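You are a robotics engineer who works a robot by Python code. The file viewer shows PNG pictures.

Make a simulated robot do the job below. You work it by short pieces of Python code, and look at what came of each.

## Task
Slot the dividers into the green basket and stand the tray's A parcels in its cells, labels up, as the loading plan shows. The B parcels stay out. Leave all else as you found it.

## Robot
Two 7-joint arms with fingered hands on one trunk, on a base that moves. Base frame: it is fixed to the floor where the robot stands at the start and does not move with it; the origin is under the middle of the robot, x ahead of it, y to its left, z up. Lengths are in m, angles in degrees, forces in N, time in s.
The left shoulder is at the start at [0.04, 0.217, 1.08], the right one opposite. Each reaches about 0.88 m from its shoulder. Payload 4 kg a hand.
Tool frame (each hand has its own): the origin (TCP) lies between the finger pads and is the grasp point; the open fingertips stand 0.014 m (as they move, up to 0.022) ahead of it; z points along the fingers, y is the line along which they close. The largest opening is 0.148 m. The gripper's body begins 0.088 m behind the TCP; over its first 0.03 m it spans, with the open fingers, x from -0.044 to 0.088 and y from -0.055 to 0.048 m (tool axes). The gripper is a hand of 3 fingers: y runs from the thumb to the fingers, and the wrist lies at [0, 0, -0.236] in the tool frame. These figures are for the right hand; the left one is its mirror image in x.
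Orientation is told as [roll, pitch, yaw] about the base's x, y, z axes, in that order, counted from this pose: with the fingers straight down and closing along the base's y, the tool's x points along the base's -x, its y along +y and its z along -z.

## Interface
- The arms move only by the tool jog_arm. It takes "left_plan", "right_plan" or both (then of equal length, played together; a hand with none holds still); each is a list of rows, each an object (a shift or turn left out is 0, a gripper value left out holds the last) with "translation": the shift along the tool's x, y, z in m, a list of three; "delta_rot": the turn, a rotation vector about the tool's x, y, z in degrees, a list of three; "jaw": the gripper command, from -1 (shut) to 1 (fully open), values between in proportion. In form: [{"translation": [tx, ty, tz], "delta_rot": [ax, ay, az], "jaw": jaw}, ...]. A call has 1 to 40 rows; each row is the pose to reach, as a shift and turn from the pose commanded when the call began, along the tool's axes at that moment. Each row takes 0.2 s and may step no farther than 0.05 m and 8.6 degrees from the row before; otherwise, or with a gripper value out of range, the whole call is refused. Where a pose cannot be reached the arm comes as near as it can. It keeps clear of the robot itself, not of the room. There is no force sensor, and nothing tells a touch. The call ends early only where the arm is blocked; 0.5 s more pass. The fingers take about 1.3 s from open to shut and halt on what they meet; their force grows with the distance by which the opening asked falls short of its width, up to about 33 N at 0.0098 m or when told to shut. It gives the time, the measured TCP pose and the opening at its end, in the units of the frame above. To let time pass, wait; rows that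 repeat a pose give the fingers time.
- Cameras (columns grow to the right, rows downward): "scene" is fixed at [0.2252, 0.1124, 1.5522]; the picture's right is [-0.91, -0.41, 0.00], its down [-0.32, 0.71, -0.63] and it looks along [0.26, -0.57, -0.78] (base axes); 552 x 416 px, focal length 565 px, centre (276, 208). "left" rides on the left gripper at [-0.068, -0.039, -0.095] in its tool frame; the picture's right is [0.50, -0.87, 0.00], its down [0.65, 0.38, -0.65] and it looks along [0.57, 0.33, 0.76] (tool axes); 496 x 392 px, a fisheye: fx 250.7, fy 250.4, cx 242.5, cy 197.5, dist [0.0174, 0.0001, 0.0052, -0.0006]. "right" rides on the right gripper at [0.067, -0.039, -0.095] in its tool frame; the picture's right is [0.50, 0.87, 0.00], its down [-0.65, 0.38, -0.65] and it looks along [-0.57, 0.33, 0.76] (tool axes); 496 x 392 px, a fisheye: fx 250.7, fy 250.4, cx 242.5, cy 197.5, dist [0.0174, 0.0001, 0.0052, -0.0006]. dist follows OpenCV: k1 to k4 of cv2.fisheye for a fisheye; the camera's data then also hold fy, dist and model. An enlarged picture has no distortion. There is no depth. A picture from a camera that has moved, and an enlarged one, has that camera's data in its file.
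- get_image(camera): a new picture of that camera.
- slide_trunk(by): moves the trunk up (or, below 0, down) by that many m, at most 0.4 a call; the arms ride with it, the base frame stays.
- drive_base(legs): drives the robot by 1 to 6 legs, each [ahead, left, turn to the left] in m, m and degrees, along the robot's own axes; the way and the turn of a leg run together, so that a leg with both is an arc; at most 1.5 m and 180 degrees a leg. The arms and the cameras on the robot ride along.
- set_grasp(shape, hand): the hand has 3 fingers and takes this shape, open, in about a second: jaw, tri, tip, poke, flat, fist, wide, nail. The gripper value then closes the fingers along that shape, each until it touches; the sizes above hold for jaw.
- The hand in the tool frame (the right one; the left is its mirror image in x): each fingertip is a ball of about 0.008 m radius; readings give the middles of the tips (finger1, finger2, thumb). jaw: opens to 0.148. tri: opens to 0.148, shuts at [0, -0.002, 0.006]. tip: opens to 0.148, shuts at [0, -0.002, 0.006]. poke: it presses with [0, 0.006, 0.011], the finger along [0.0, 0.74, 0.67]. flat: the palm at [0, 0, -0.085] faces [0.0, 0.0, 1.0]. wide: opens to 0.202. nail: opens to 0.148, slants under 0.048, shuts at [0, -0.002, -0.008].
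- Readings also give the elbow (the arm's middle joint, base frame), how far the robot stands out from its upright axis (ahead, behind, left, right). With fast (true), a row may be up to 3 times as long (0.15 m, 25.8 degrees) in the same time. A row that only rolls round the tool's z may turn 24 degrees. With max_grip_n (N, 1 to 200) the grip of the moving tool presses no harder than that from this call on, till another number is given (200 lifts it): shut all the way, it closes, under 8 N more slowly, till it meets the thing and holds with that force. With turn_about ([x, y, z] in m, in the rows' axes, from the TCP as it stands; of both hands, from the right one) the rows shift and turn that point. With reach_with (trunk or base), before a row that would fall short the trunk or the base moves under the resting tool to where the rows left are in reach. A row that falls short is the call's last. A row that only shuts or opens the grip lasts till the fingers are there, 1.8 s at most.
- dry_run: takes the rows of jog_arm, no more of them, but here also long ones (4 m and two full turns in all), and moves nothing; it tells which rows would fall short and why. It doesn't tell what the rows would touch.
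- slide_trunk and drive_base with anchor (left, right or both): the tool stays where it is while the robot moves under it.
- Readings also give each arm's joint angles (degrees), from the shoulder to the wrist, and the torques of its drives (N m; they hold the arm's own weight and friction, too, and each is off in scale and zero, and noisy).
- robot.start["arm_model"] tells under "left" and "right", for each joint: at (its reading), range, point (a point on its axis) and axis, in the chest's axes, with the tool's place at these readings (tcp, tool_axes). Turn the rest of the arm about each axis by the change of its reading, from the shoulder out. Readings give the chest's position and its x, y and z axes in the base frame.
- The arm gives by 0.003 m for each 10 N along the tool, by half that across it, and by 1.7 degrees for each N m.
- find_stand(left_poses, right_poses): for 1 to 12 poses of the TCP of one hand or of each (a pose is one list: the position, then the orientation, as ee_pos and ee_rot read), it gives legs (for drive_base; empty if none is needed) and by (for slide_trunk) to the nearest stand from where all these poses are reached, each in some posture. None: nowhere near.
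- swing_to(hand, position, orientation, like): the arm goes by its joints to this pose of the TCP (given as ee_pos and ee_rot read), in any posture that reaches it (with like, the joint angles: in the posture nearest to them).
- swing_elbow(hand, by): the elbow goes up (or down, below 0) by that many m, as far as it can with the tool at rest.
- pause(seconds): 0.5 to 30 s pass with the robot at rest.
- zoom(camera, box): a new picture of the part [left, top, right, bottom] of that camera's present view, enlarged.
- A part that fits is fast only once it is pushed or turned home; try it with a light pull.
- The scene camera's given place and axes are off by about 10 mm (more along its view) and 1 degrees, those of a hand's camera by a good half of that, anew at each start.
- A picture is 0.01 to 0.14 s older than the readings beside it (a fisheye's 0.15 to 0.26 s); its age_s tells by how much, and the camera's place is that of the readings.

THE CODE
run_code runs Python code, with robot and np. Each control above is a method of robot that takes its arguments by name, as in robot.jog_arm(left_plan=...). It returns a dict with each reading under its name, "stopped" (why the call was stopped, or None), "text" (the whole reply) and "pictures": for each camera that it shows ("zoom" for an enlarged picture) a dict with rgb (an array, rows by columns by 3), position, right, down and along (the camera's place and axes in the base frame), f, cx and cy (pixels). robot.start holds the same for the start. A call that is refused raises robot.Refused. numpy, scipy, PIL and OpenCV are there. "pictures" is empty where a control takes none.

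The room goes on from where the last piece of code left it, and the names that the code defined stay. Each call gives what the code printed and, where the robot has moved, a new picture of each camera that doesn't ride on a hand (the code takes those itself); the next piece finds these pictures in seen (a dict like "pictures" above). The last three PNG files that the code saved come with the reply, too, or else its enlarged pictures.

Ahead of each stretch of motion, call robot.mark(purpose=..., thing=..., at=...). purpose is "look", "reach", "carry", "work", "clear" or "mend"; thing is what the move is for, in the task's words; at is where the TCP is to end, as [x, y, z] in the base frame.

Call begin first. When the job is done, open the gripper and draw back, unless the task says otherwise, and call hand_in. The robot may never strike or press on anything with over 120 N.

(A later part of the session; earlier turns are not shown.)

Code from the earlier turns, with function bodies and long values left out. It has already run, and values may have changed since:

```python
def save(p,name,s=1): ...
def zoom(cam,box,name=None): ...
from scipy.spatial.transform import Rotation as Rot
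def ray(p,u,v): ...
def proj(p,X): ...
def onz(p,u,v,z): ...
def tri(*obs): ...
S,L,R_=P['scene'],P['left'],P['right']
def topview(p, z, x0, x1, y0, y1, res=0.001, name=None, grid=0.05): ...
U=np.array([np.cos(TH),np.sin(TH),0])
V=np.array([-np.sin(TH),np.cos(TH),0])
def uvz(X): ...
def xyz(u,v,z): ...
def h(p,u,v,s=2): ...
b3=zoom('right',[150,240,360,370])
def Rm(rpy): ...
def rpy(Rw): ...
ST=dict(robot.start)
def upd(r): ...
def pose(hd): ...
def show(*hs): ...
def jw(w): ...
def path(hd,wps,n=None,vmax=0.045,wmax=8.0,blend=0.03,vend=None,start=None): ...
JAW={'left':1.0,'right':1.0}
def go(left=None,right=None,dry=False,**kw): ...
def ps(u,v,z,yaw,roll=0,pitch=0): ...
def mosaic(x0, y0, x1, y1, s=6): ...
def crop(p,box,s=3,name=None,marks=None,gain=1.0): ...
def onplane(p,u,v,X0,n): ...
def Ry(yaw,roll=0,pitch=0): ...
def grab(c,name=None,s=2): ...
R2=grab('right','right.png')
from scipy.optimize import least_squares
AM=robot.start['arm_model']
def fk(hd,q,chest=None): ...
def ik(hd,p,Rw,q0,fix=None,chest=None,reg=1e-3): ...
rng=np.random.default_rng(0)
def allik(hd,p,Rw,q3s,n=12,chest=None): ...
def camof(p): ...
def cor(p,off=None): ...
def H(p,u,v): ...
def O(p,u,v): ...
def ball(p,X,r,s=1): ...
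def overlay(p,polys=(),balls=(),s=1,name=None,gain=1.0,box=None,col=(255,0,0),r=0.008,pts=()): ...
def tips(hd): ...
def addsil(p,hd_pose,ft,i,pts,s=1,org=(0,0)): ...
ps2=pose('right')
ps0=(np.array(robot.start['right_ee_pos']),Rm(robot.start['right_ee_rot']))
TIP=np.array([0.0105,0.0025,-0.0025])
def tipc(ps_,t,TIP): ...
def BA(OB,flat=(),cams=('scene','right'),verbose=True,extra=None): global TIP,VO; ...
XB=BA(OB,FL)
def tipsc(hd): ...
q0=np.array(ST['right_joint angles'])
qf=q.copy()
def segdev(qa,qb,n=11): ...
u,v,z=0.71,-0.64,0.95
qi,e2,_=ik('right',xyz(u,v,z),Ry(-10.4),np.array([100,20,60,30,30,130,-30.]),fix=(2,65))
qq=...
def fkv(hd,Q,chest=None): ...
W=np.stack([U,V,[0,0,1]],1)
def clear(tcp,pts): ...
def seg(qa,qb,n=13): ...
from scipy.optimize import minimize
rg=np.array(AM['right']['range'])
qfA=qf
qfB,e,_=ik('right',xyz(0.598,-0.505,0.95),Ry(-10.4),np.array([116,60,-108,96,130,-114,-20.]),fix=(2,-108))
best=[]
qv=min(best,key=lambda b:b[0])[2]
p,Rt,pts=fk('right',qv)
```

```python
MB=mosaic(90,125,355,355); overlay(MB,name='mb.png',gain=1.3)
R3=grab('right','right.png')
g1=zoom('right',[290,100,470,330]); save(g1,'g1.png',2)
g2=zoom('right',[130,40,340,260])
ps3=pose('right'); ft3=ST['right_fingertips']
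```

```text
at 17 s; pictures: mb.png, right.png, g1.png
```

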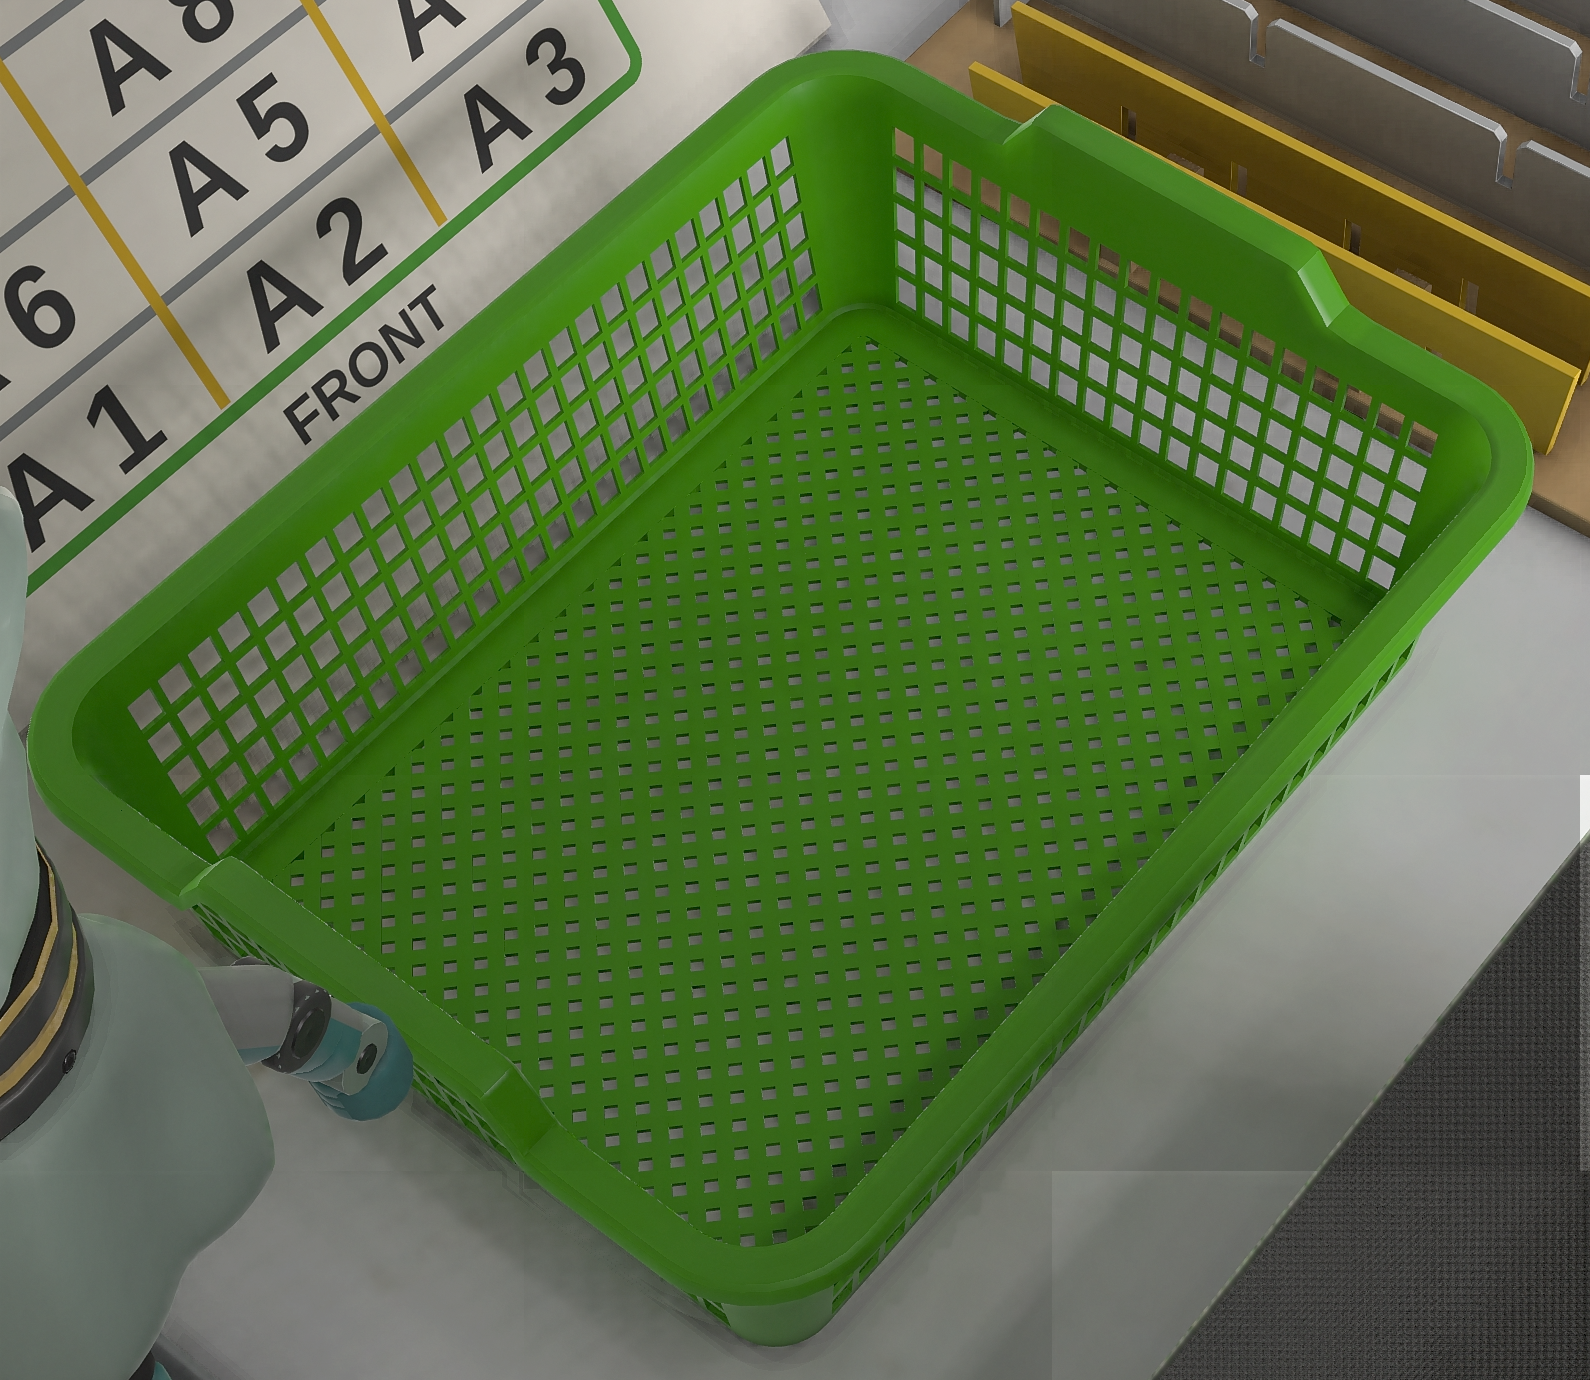

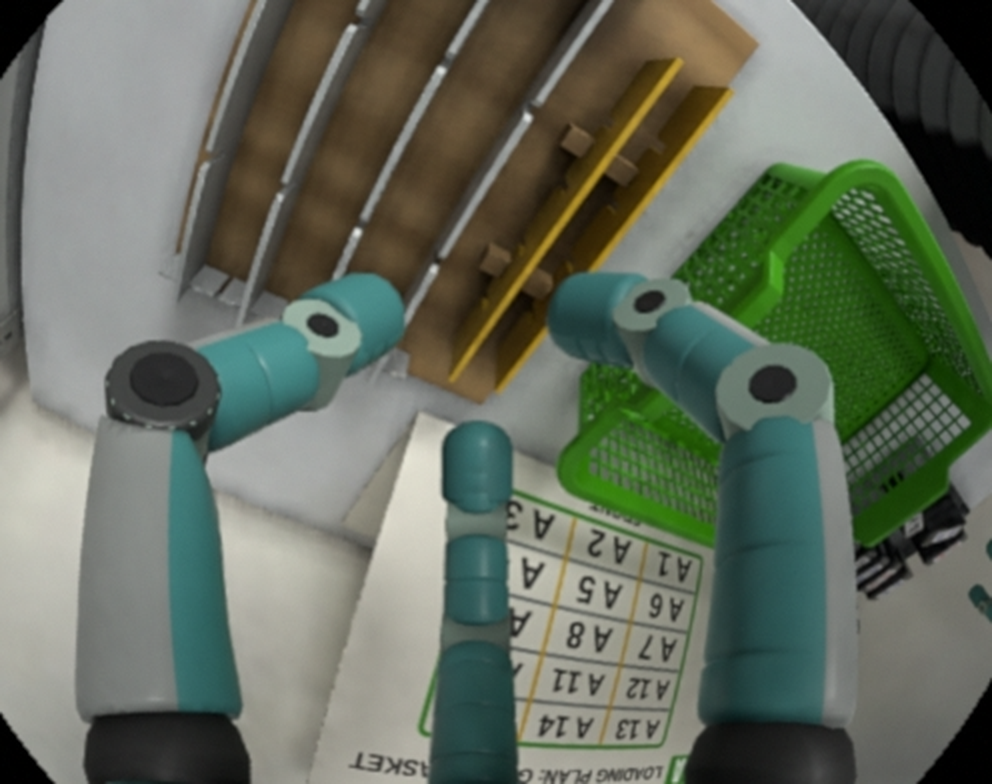

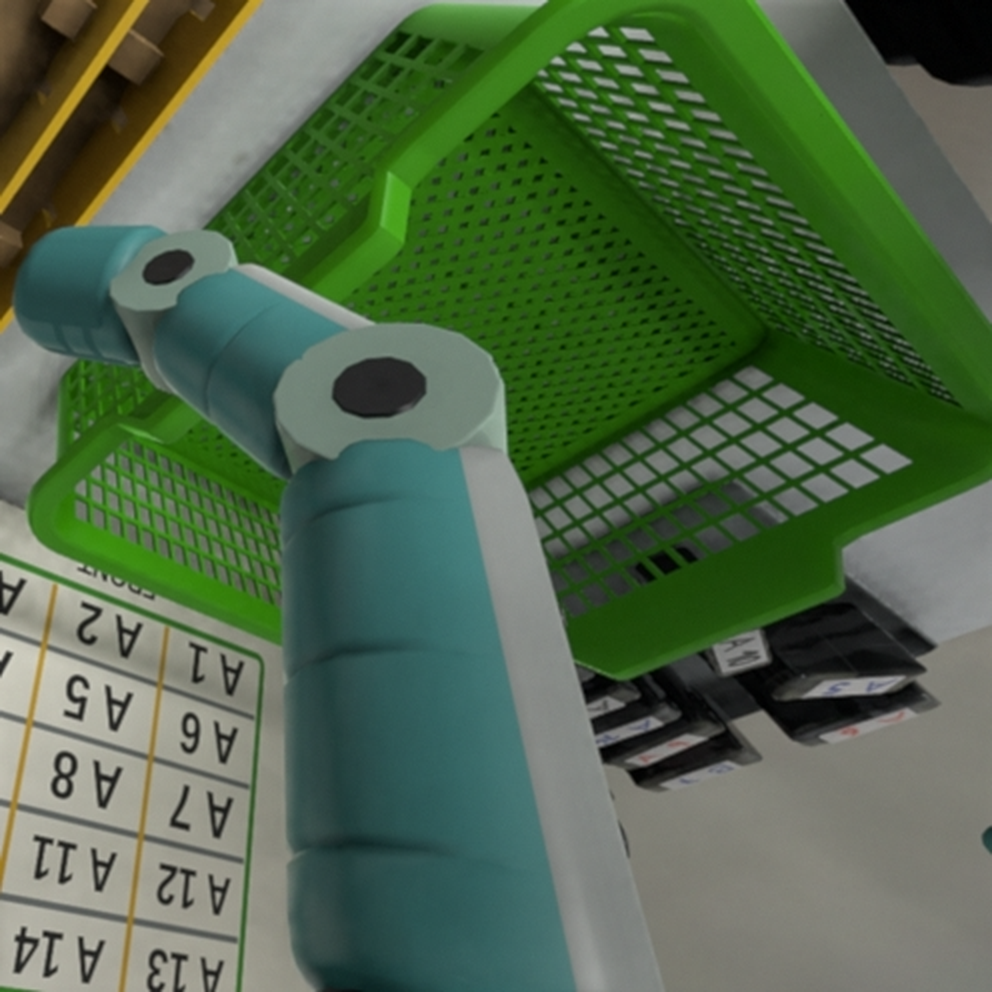

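```python
# feature: (class, sign along u, sign along v, picture, px, py)
BF=[('bt',1,-1,MB,788,135),('bt',1,1,MB,127,710),('bb',1,-1,MB,822,303),('st',1,-1,MB,894,127),('st',-1,-1,MB,1440,436),('sb',1,-1,MB,897,300),('sb',-1,-1,MB,1391,590),
('fl',1,-1,MB,866,335),('fl',1,1,MB,273,882),
('hit',-1,-1,MB,1299,267),('hot',-1,-1,MB,1319,247),('hib',-1,-1,MB,1328,326),('hob',-1,-1,MB,1350,303),('hib',1,-1,MB,1004,143),('hot',1,-1,MB,1052,104),('hit',1,-1,MB,1033,122),
('hit',-1,1,MB,513,1066),('hot',-1,1,MB,485,1098),('hib',-1,1,MB,554,1122),('hob',-1,1,MB,524,1154),('hit',1,1,MB,231,856),('hot',1,1,MB,203,884),
('st',-1,1,g1,913/2,462/2),('sb',-1,1,g1,752/2,365/2),('bt',1,-1,g1,77/2,517/2),('hob',-1,-1,g1,388/2,172/2),('hib',-1,-1,g1,412/2,188/2),('hot',-1,-1,g1,380/2,228/2),('hit',-1,-1,g1,404/2,246/2),
('hib',-1,1,g1,838/2,547/2),('hit',-1,1,g1,833/2,592/2),('hit',1,1,g1,614/2,675/2),('bt',-1,-1,g1,645/2,29/2),('bt',-1,1,g1,962/2,407/2),('bb',-1,-1,g1,537/2,72/2),
('st',1,1,b3,548/2,652/2),('st',-1,1,b3,824/2,568/2),('sb',1,1,b3,536/2,527/2),('hit',1,1,b3,630/2,697/2),('hit',-1,1,b3,772/2,663/2),('hob',-1,-1,b3,286/2,436/2),('hit',-1,-1,b3,288/2,500/2)]
cls=sorted({b[0] for b in BF})
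init={'bt':[.12,.13,.82],'bb':[.11,.12,.77],'st':[.09,.15,.82],'sb':[.085,.14,.77],'fl':[.1,.13,.755],'hit':[.045,.155,.86],'hot':[.045,.165,.86],'hib':[.055,.155,.85],'hob':[.055,.165,.85]}
def bpt(B,a,b,z):
    c,s=np.cos(B[2]),np.sin(B[2]); return np.array([B[0]+c*a-s*b,B[1]+s*a+c*b,z])
def fb(x,rep=False):
    r=[]; D=dict(zip(cls,x[3:].reshape(-1,3)))
    for k,su,sv,p,u,v in BF:
        e=proj(cor(p),bpt(x[:3],su*D[k][0],sv*D[k][1],D[k][2]))[0]-[u,v]; r+=list(e/1.5)
        if rep: print(k,su,sv,camof(p),np.round(e,1),end=' | ')
    r+=[(D['bt'][2]-D['st'][2])/.0003,(D['bb'][2]-D['sb'][2])/.0003,(D['fl'][2]-0.754)/.003]
    return r
s=least_squares(fb,np.r_[0.54,-0.33,-0.2,np.concatenate([init[k] for k in cls])],loss='soft_l1',x_scale=0.001)
fb(s.x,True); BK=s.x[:3].copy(); BD=dict(zip(cls,s.x[3:].reshape(-1,3)))
print('\n',uvz([*BK[:2],0]),np.degrees(BK[2]),BD)
def rect(B,a,b,z): return [bpt(B,sa*a,sb*b,z) for sa,sb in[(1,1),(1,-1),(-1,-1),(-1,1),(1,1)]]
overlay(MB,polys=[rect(BK,.1075,.1425,.754),rect(BK,BD['hib'][1]-0.035,BD['hib'][1],BD['hib'][2])],name='mb.png',gain=1.5);
```

```text
bt 1 -1 scene [0.3 2.6] | bt 1 1 scene [ 0.4 -0.3] | bb 1 -1 scene [-0.5  0.9] | st 1 -1 scene [-0.4  1.1] | st -1 -1 scene [-0.3 -0.5] | sb 1 -1 scene [-0.4 -0.1] | sb -1 -1 scene [-0.7 -0.1] | fl 1 -1 scene [-0.7 -0.3] | fl 1 1 scene [0.3 0.7] | hit -1 -1 scene [-0.1  1.5] | hot -1 -1 scene [0.5 3.4] | hib -1 -1 scene [ 0.7 -1.8] | hob -1 -1 scene [-0.2 -0.7] | hib 1 -1 scene [0.3 0.8] | hot 1 -1 scene [1.4 1. ] | hit 1 -1 scene [0.5 0.4] | hit -1 1 scene [-1.1 -2.1] | hot -1 1 scene [-1.  -2.6] | hib -1 1 scene [2.  0.1] | hob -1 1 scene [0.7 0.3] | hit 1 1 scene [-1.1 -0.5] | hot 1 1 scene [-2.7 -0.6] | st -1 1 right [2.1 0.5] | sb -1 1 right [3.2 1.9] | bt 1 -1 right [-1.5 -0.3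] | hob -1 -1 right [-0.8  0.3] | hib -1 -1 right [-1.4  1.4] | hot -1 -1 right [ 0.2 -0.6] | hit -1 -1 right [-1.1 -0.5] | hib -1 1 right [ 0.5 -0.7] | hit -1 1 right [ 4.6 -2.2] | hit 1 1 right [0.1 2. ] | bt -1 -1 right [-0.6 -1.5] | bt -1 1 right [3.9 1.1] | bb -1 -1 right [-30.9 -29.9] | st 1 1 right [1.5 0.1] | st -1 1 right [2.  0.3] | sb 1 1 right [0.7 3.2] | hit 1 1 right [-1.9  0.5] | hit -1 1 right [-4.  -0.1] | hob -1 -1 right [ 0.6 -0.1] | hit -1 -1 right [-0.6 -2.4] | 
 [ 0.5899 -0.2167  0.    ] -12.295807658814685 {'bb': array([0.1117, 0.1293, 0.7616]), 'bt': array([0.1216, 0.1322, 0.827 ]), 'fl': array([0.0907, 0.126 , 0.7644]), 'hib': array([0.0582, 0.1574, 0.8431]), 'hit': array([0.047 , 0.1575, 0.8587]), 'hob': array([0.0581, 0.168 , 0.8429]), 'hot': array([0.0473, 0.1672, 0.858 ]), 'sb': array([0.0941, 0.145 , 0.7614]), 'st': array([0.0991, 0.1546, 0.8269])}
at 17 s; pictures: mb.png
```

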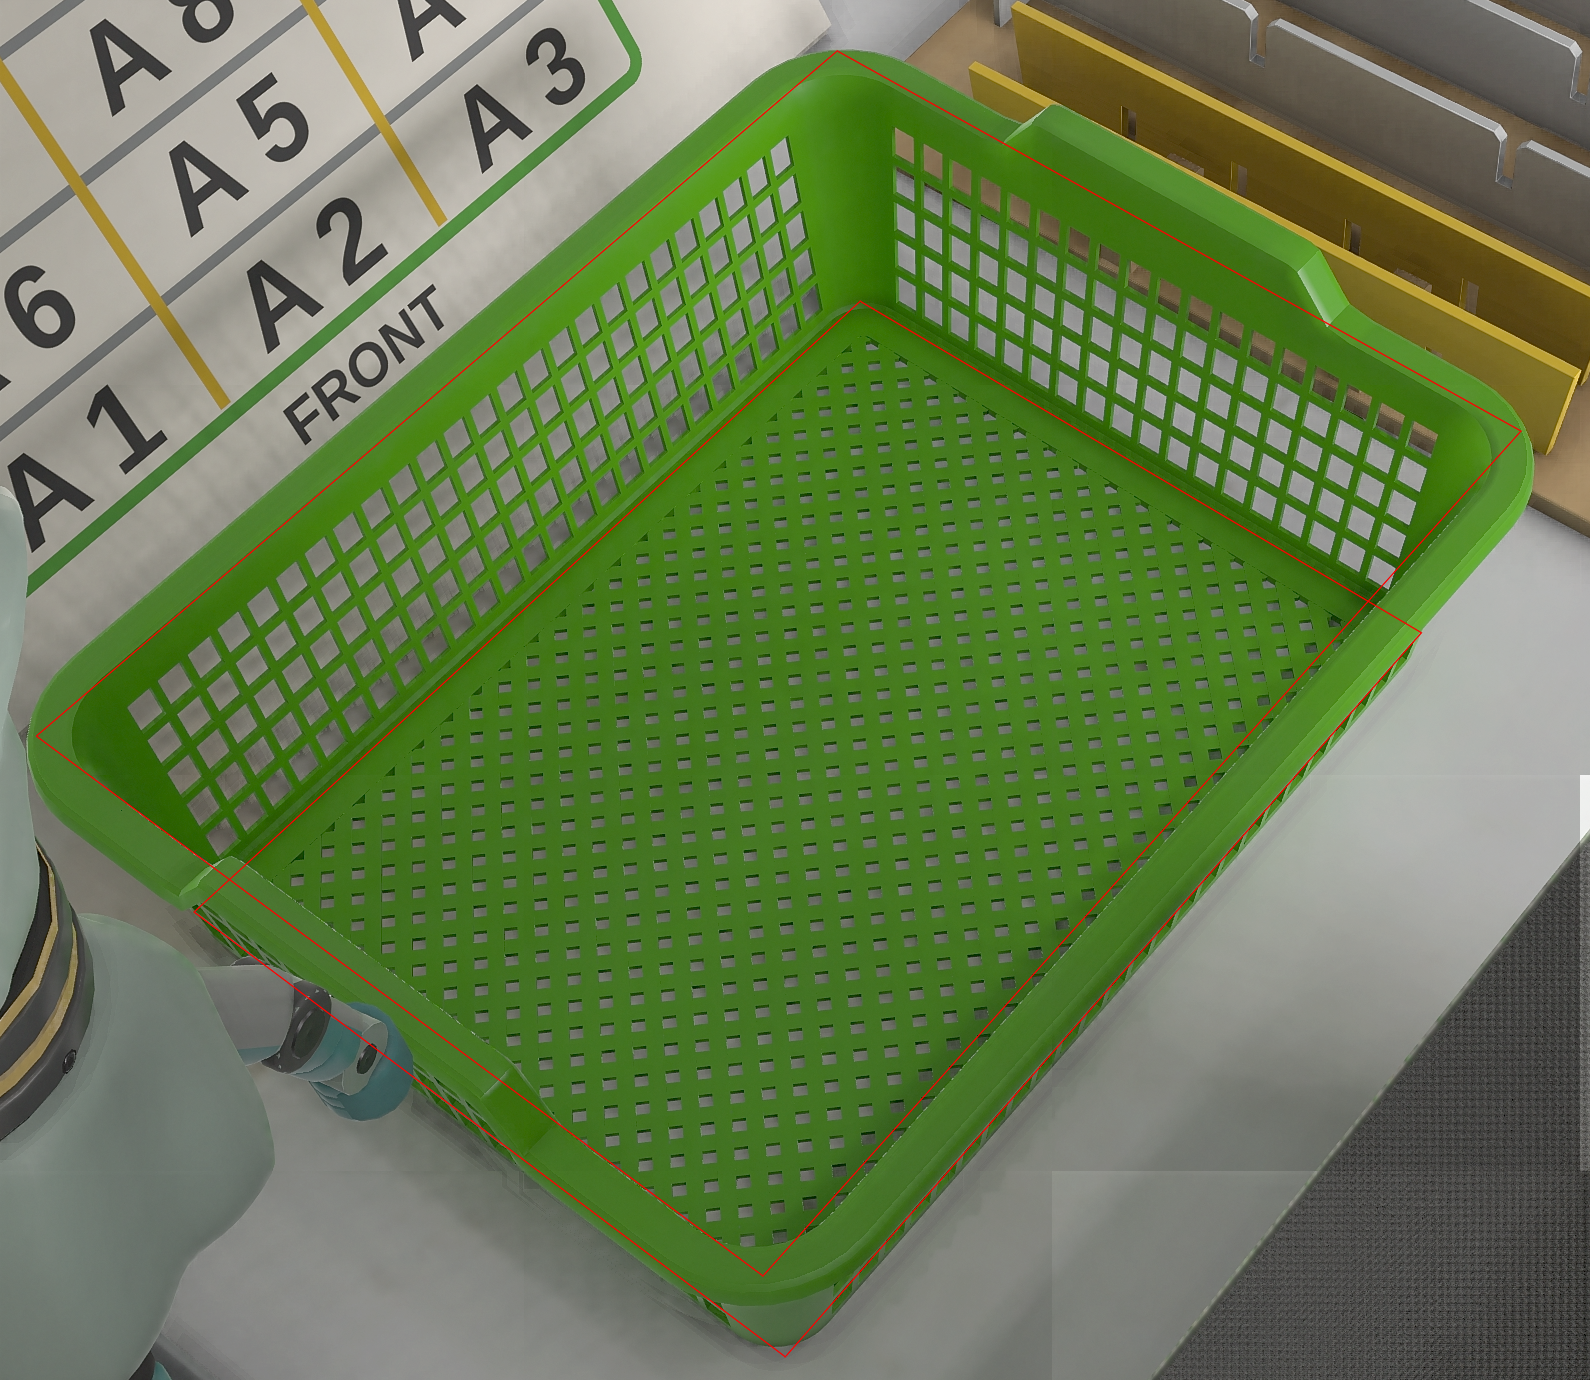

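```python
def pin(p,ps_,u,v,x=0.0095):
    o,d=ray(cor(p),u,v); o=ps_[1].T@(o-ps_[0]); d=ps_[1].T@d; return o+d*(x-o[0])/d[0]
print('w.039 PIP,DIP,base',pin(R2,ps2,163/2,378/2),pin(R2,ps2,322/2,326/2),pin(R2,ps2,160/2,715/2))
print('open PIP,DIP',pin(R_,ps0,87/2,376/2),pin(R_,ps0,130/2,247/2))
def grip(hd,w=None,**kw):
    j=-1.0 if w is None else jw(w)
    r=upd(robot.jog_arm(**{hd+'_plan':[{'jaw':j}]},**kw)); JAW[hd]=j
    if r['stopped']: print('STOPPED',r['text'])
    return r
RK=np.radians(-10.4); rU=np.array([np.cos(RK),np.sin(RK),0]); rV=np.array([-np.sin(RK),np.cos(RK),0])
gc=(XB['g1f']+XB['g1n'])/2-0.0015*rV; print(uvz(gc))
T=gc+0.004*rV; T[2]=0.788
robot.mark(purpose='reach',thing='grey divider',at=list(map(float,T)))
go(right=[(T+[0,0,0.05],Ry(-10.4),jw(0.03)),(T,None,None,0.025)]); show('right'); print(T)
R4=grab('right','right.png'); M4=mosaic(250,90,400,200); overlay(M4,balls=tipsc('right'),r=TIP[0],name='m4.png');
```

```text
w.039 PIP,DIP,base [ 0.0095 -0.0561 -0.0443] [ 0.0095 -0.0376 -0.0174] [ 0.0095 -0.0392 -0.0864]
open PIP,DIP [ 0.0095 -0.0657 -0.051 ] [ 0.0095 -0.0775 -0.0206]
[ 0.5981 -0.5038  0.8007]
right xyz [0.4783, -0.6169, 0.7869] uvz [ 0.5987 -0.5008  0.7869] rot [-0.1, 0.1, -10.1] w 0.0298 q [93.9, 61.4, -106.2, 99.8, -117.9, 92.0, 98.7] elbow [ 0.3614 -0.643   1.0869]
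t 18.4 stopped None base [0.093, -0.1435, -12.1] chest [0.0968, -0.1459, 1.0831]
[ 0.4778 -0.6157  0.788 ]
at 18 s; pictures: scene, right.png, m4.png
```

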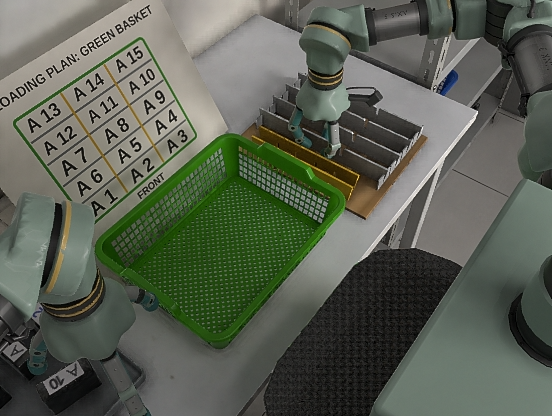

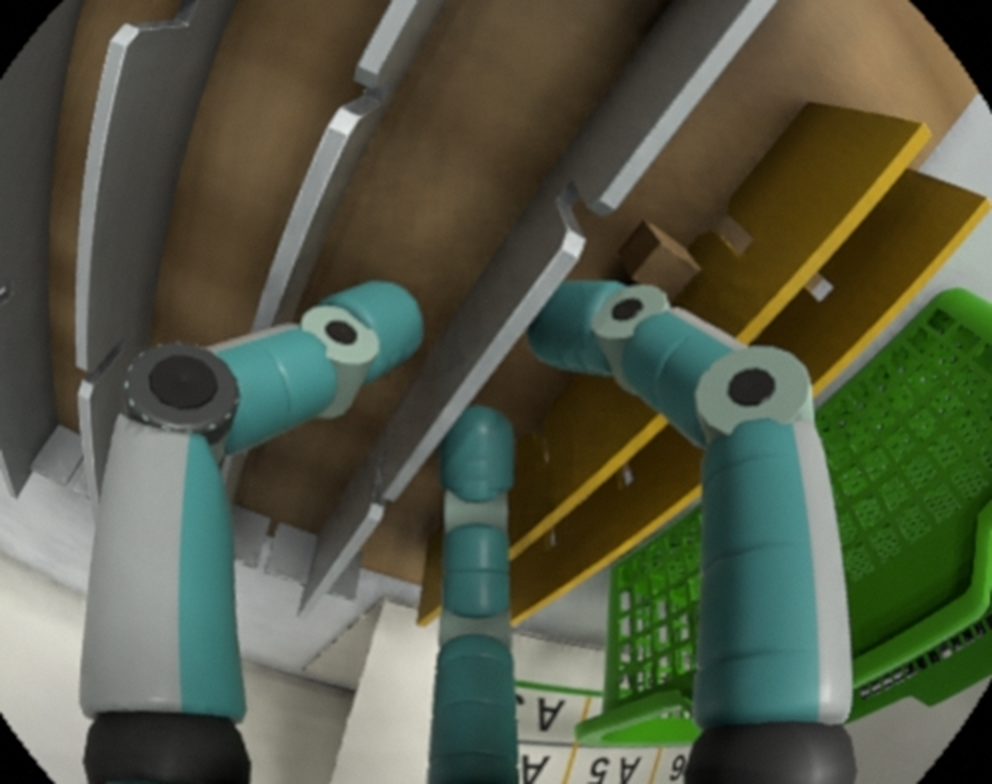

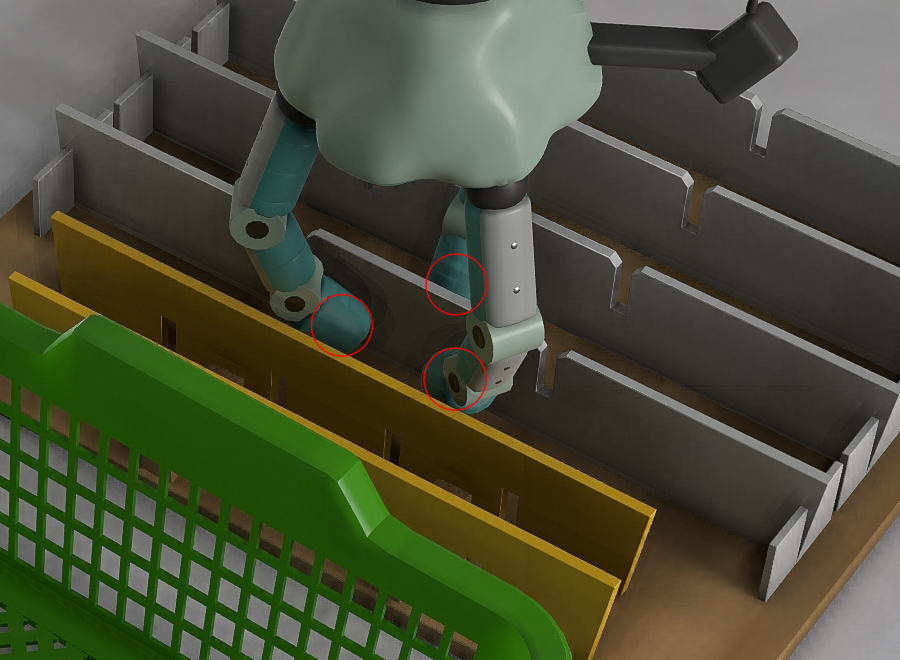

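```python
grip('right'); show('right'); print(ST['right_fingertips'])
R5=grab('right'); ps5=pose('right')
M5=mosaic(250,90,400,200); save(M5,'m5.png')
h5=zoom('right',[130,50,350,330]); save(h5,'h5.png',2)
def B(a,b,z): return bpt(BK,a,b,z)
go(right=[(T+[0,0,0.125],None),(B(-0.06,0,0.915),Ry(77.7)),(B(-0.066,0,0.82),None)],dry=True)
```

```text
right xyz [0.4782, -0.617, 0.7869] uvz [ 0.5987 -0.501   0.7869] rot [-0.1, 0.1, -10.1] w 0.0035 q [93.9, 61.4, -106.2, 99.8, -118.0, 92.0, 98.8] elbow [ 0.3614 -0.643   1.0869]
t 20.0 stopped None base [0.093, -0.1435, -12.1] chest [0.0968, -0.1459, 1.0831]
[[0.0061, 0.0042, 0.0045], [-0.0053, 0.0038, 0.0043], [-0.0004, -0.0105, 0.0059]]
every row is in reach
right fingertips at the last pose, as now bent (base frame): [[0.46, -0.328, 0.815], [0.462, -0.318, 0.815], [0.475, -0.326, 0.814]]
at 20 s; pictures: scene, m5.png, h5.png
```

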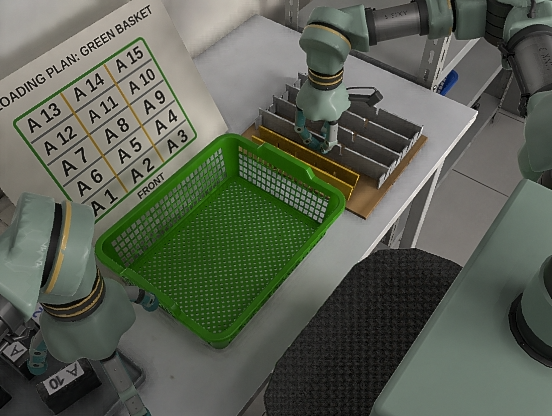

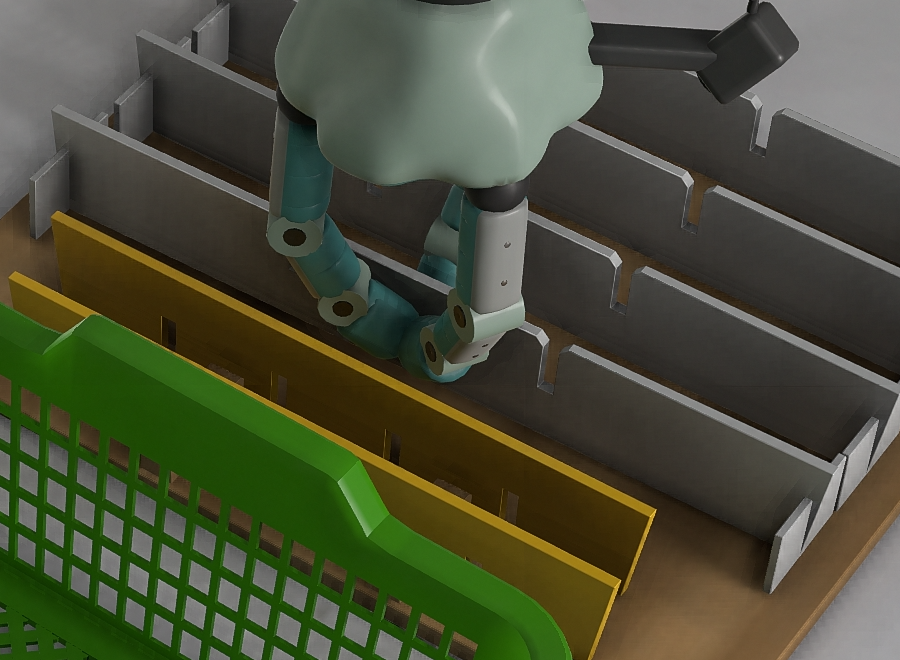

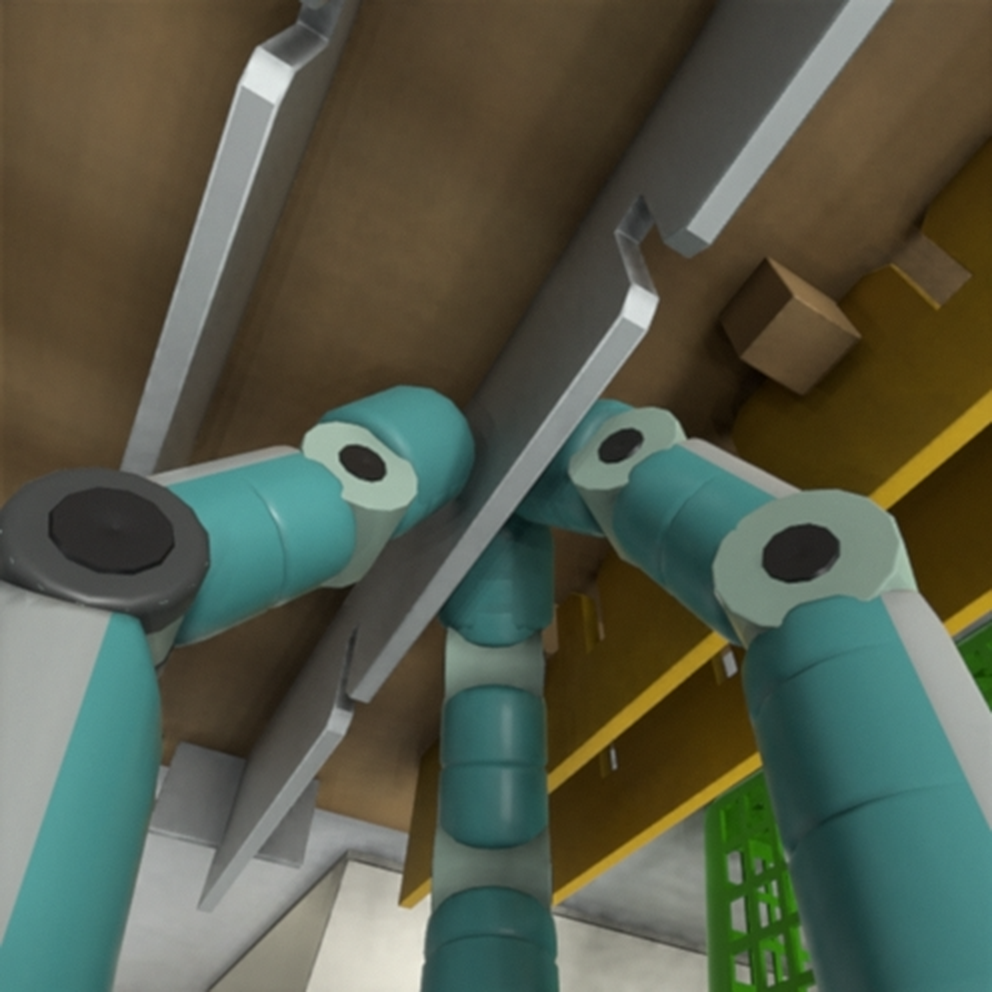

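```python
robot.mark(purpose='carry',thing='grey divider',at=list(map(float,B(-0.068,0,0.781))))
p0,_=pose('right')
go(right=[(p0+[0,0,0.04],None,None,0.02),(p0+[0,0,0.13],None),(B(-0.06,0,0.917),Ry(77.7)),(B(-0.068,0,0.86),None,None,0.035),(B(-0.068,0,0.815),None,None,0.025)]); show('right'); print(ST['right_fingertips'])
R6=grab('right','right.png'); ps6=pose('right')
M6=mosaic(130,160,350,355); overlay(M6,name='m6.png',gain=1.3)
h6=zoom('right',[100,0,420,340]); save(h6,'h6.png',2)
```

```text
right xyz [0.4636, -0.3232, 0.8152] uvz [ 0.5218 -0.217   0.8152] rot [0.0, 0.0, 77.7] w 0.004 q [97.0, 28.9, -104.9, 121.4, -118.3, 92.0, 64.5] elbow [ 0.4998 -0.4881  1.1171]
t 25.3 stopped None base [0.093, -0.1435, -12.1] chest [0.0984, -0.1431, 1.0818]
[[0.0061, 0.0042, 0.0045], [-0.004, 0.0037, 0.0035], [-0.0007, -0.0091, 0.005]]
at 25 s; pictures: scene, right.png, m6.png, h6.png
```

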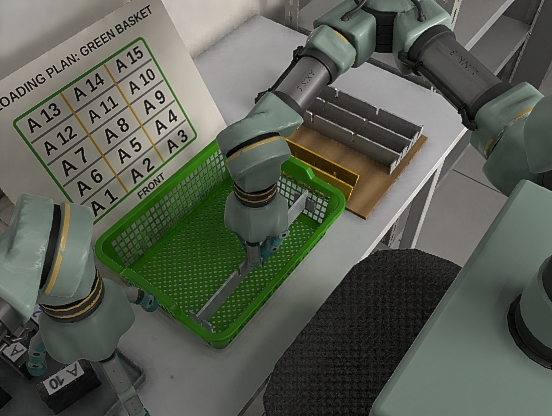

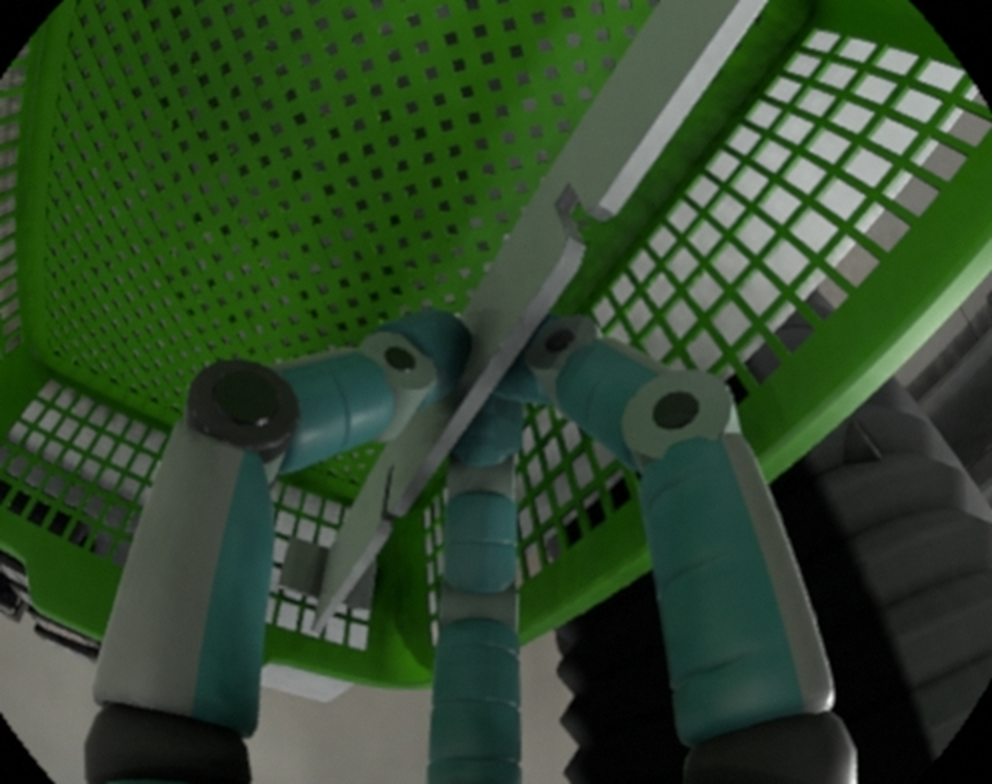

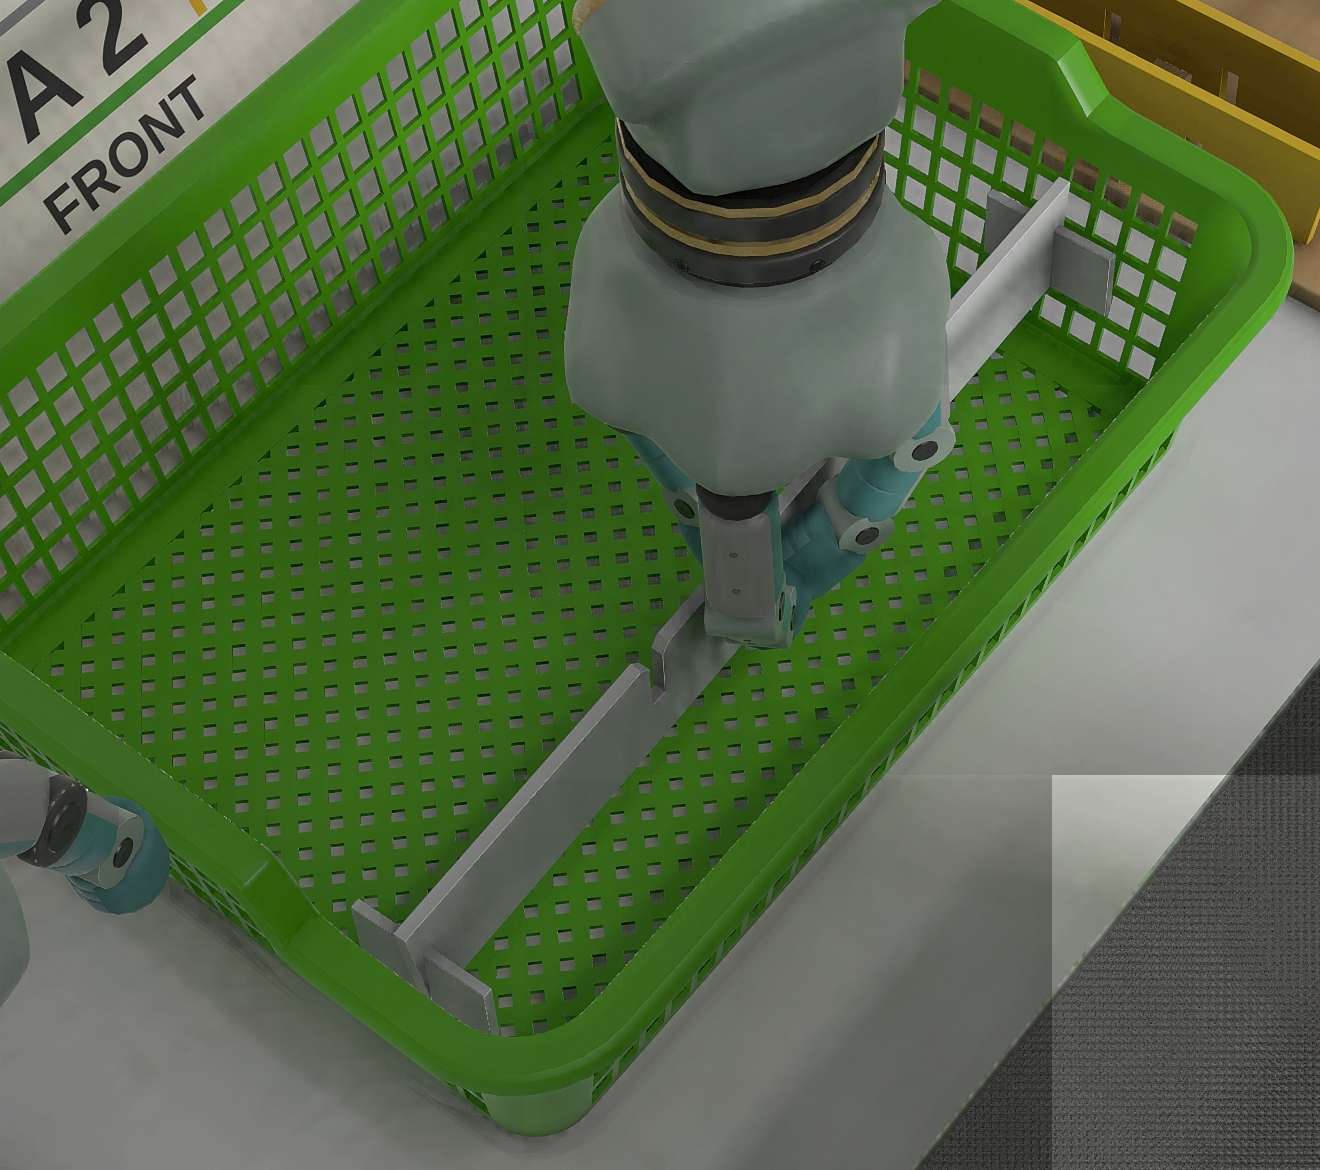

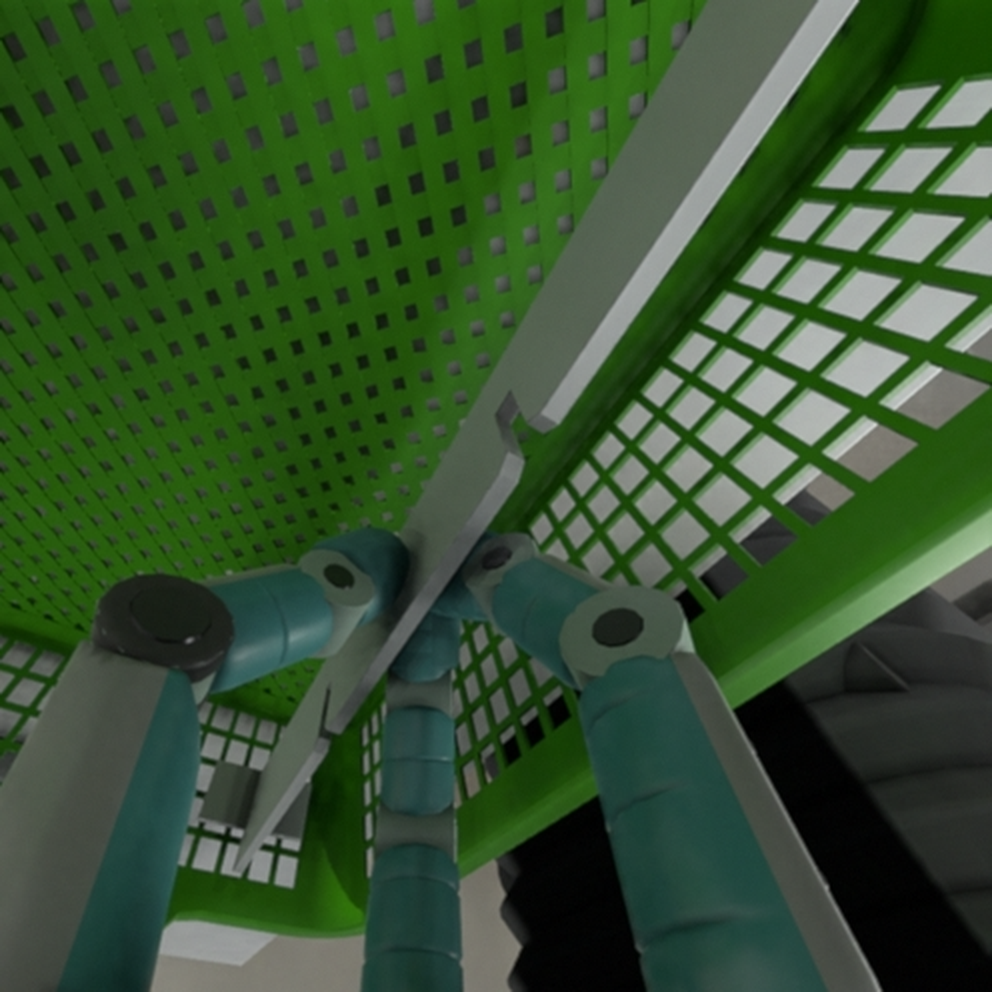

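```python
GL=0.1446;GT=0.0015;GW=0.0206;WO=0.1405;WI=0.138;WZ=-0.0145;GH=-0.040
def greymodel():
    P_=[]
    prof=[(-GL,0),(-.0529,0),(-.0497,-.004),(-.0497,-.02),(-.0443,-.02),(-.0443,-.004),(-.0411,0),(.0411,0),(.0443,-.004),(.0443,-.02),(.0497,-.02),(.0497,-.004),(.0529,0),(GL,0),(WO,GH+.008),(WO,GH),(-WO,GH),(-WO,GH+.008),(-GL,0)]
    for a in(-GT,GT): P_.append([(a,b,z) for b,z in prof])
    for b in(WO,-WO,WI,-WI): P_.append([(-GW,b,WZ),(GW,b,WZ),(GW,b,GH),(-GW,b,GH),(-GW,b,WZ)])
    return [np.array(p) for p in P_]
def mpose(x):  # x: a,b,z in basket frame; rx,ry,rz in deg
    Rb=Rot.from_euler('z',BK[2]).as_matrix()
    return B(x[0],x[1],x[2]),Rb@Rot.from_euler('xyz',x[3:6],degrees=True).as_matrix()
def place(model,x):
    p,Rr=mpose(x); return [m@Rr.T+p for m in model]
def fitpose(obs,x0,sig=(.01,.01,.003,2,5,5),rep=True):
    x0=np.array(x0,float); C_=[(cor(p),u,v,np.array(m)) for p,u,v,m in obs]
    def f(x):
        p,Rr=mpose(x); r=[]
        for q,u,v,m in C_:
            X=Rr@m+p; r+=list((proj(q,X)[0]-[u,v])*np.linalg.norm(X-q['position'])/q['f']/0.0004)
        return np.r_[r,(x-x0)/np.array(sig)]
    s=least_squares(f,x0,x_scale=[.001]*3+[1]*3,loss='soft_l1')
    if rep: print('pose',s.x,'res mm',np.round(np.hypot(*f(s.x)[:-6].reshape(-1,2).T)*0.4,1))
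    return s.x
def bfr(X):
    c,s=np.cos(BK[2]),np.sin(BK[2]); d=np.array(X)-[BK[0],BK[1],0]; return np.array([c*d[0]+s*d[1],-s*d[0]+c*d[1],d[2]])
ob_s=[(M6,1069,182,(-GT,-GL,0)),(M6,1059,177,(GT,-GL,0)),(M6,405,938,(-GT,GL,0)),(M6,393,931,(GT,GL,0)),(M6,1115,254,(-GW,-WO,WZ)),(M6,1105,317,(-GW,-WI,GH)),(M6,352,905,(GW,WO,WZ)),(M6,484,996,(-GW,WO,WZ))]
ob_h=[(h6,557/2,424/2,(-GT,-.0529,0)),(h6,540/2,414/2,(GT,-.0529,0)),(h6,339/2,733/2,(-GT,.0411,0)),(h6,328/2,727/2,(GT,.0411,0)),(h6,244/2,876/2,(-GT,GL,0)),(h6,200/2,820/2,(GW,WI,WZ))]
x0=[-0.064,0,0.829,0,0,0]
fitpose(ob_s,x0); fitpose(ob_h,x0); xg=fitpose(ob_s+ob_h,x0)
print('tcp',bfr(ps6[0]))
overlay(M6,polys=place(greymodel(),xg),name='m6.png',gain=1.3,box=(300,130,1200,1080))
overlay(h6,polys=place(greymodel(),xg),s=2,name='h6.png',gain=1.3)
bp=[B(su*BD[k][0],sv*BD[k][1],BD[k][2]) for k in BD for su in(1,-1) for sv in(1,-1)]
h6b=zoom('right',[0,0,496,392]); overlay(h6b,pts=[X for X in bp if (X-h6b['position'])@h6b['along']>0.02],s=2,name='h6b.png',gain=1.3);
```

```text
pose [-0.0662  0.0011  0.8298  0.1489 -0.121   2.2776] res mm [0.1 0.2 0.2 0.4 0.1 0.3 0.4 0.3]
pose [-0.0676  0.0028  0.8284  0.7461 -0.9919  2.3798] res mm [0.5 0.  0.4 1.1 0.8 0.1]
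pose [-0.0667  0.0015  0.8305  0.2352  0.0247  2.3914] res mm [0.2 0.2 0.2 0.7 0.1 0.2 0.7 0.1 1.1 1.  0.8 1.5 1.6 0.6]
tcp [-0.0681 -0.0003  0.8152]
at 25 s; pictures: m6.png, h6.png, h6b.png
```

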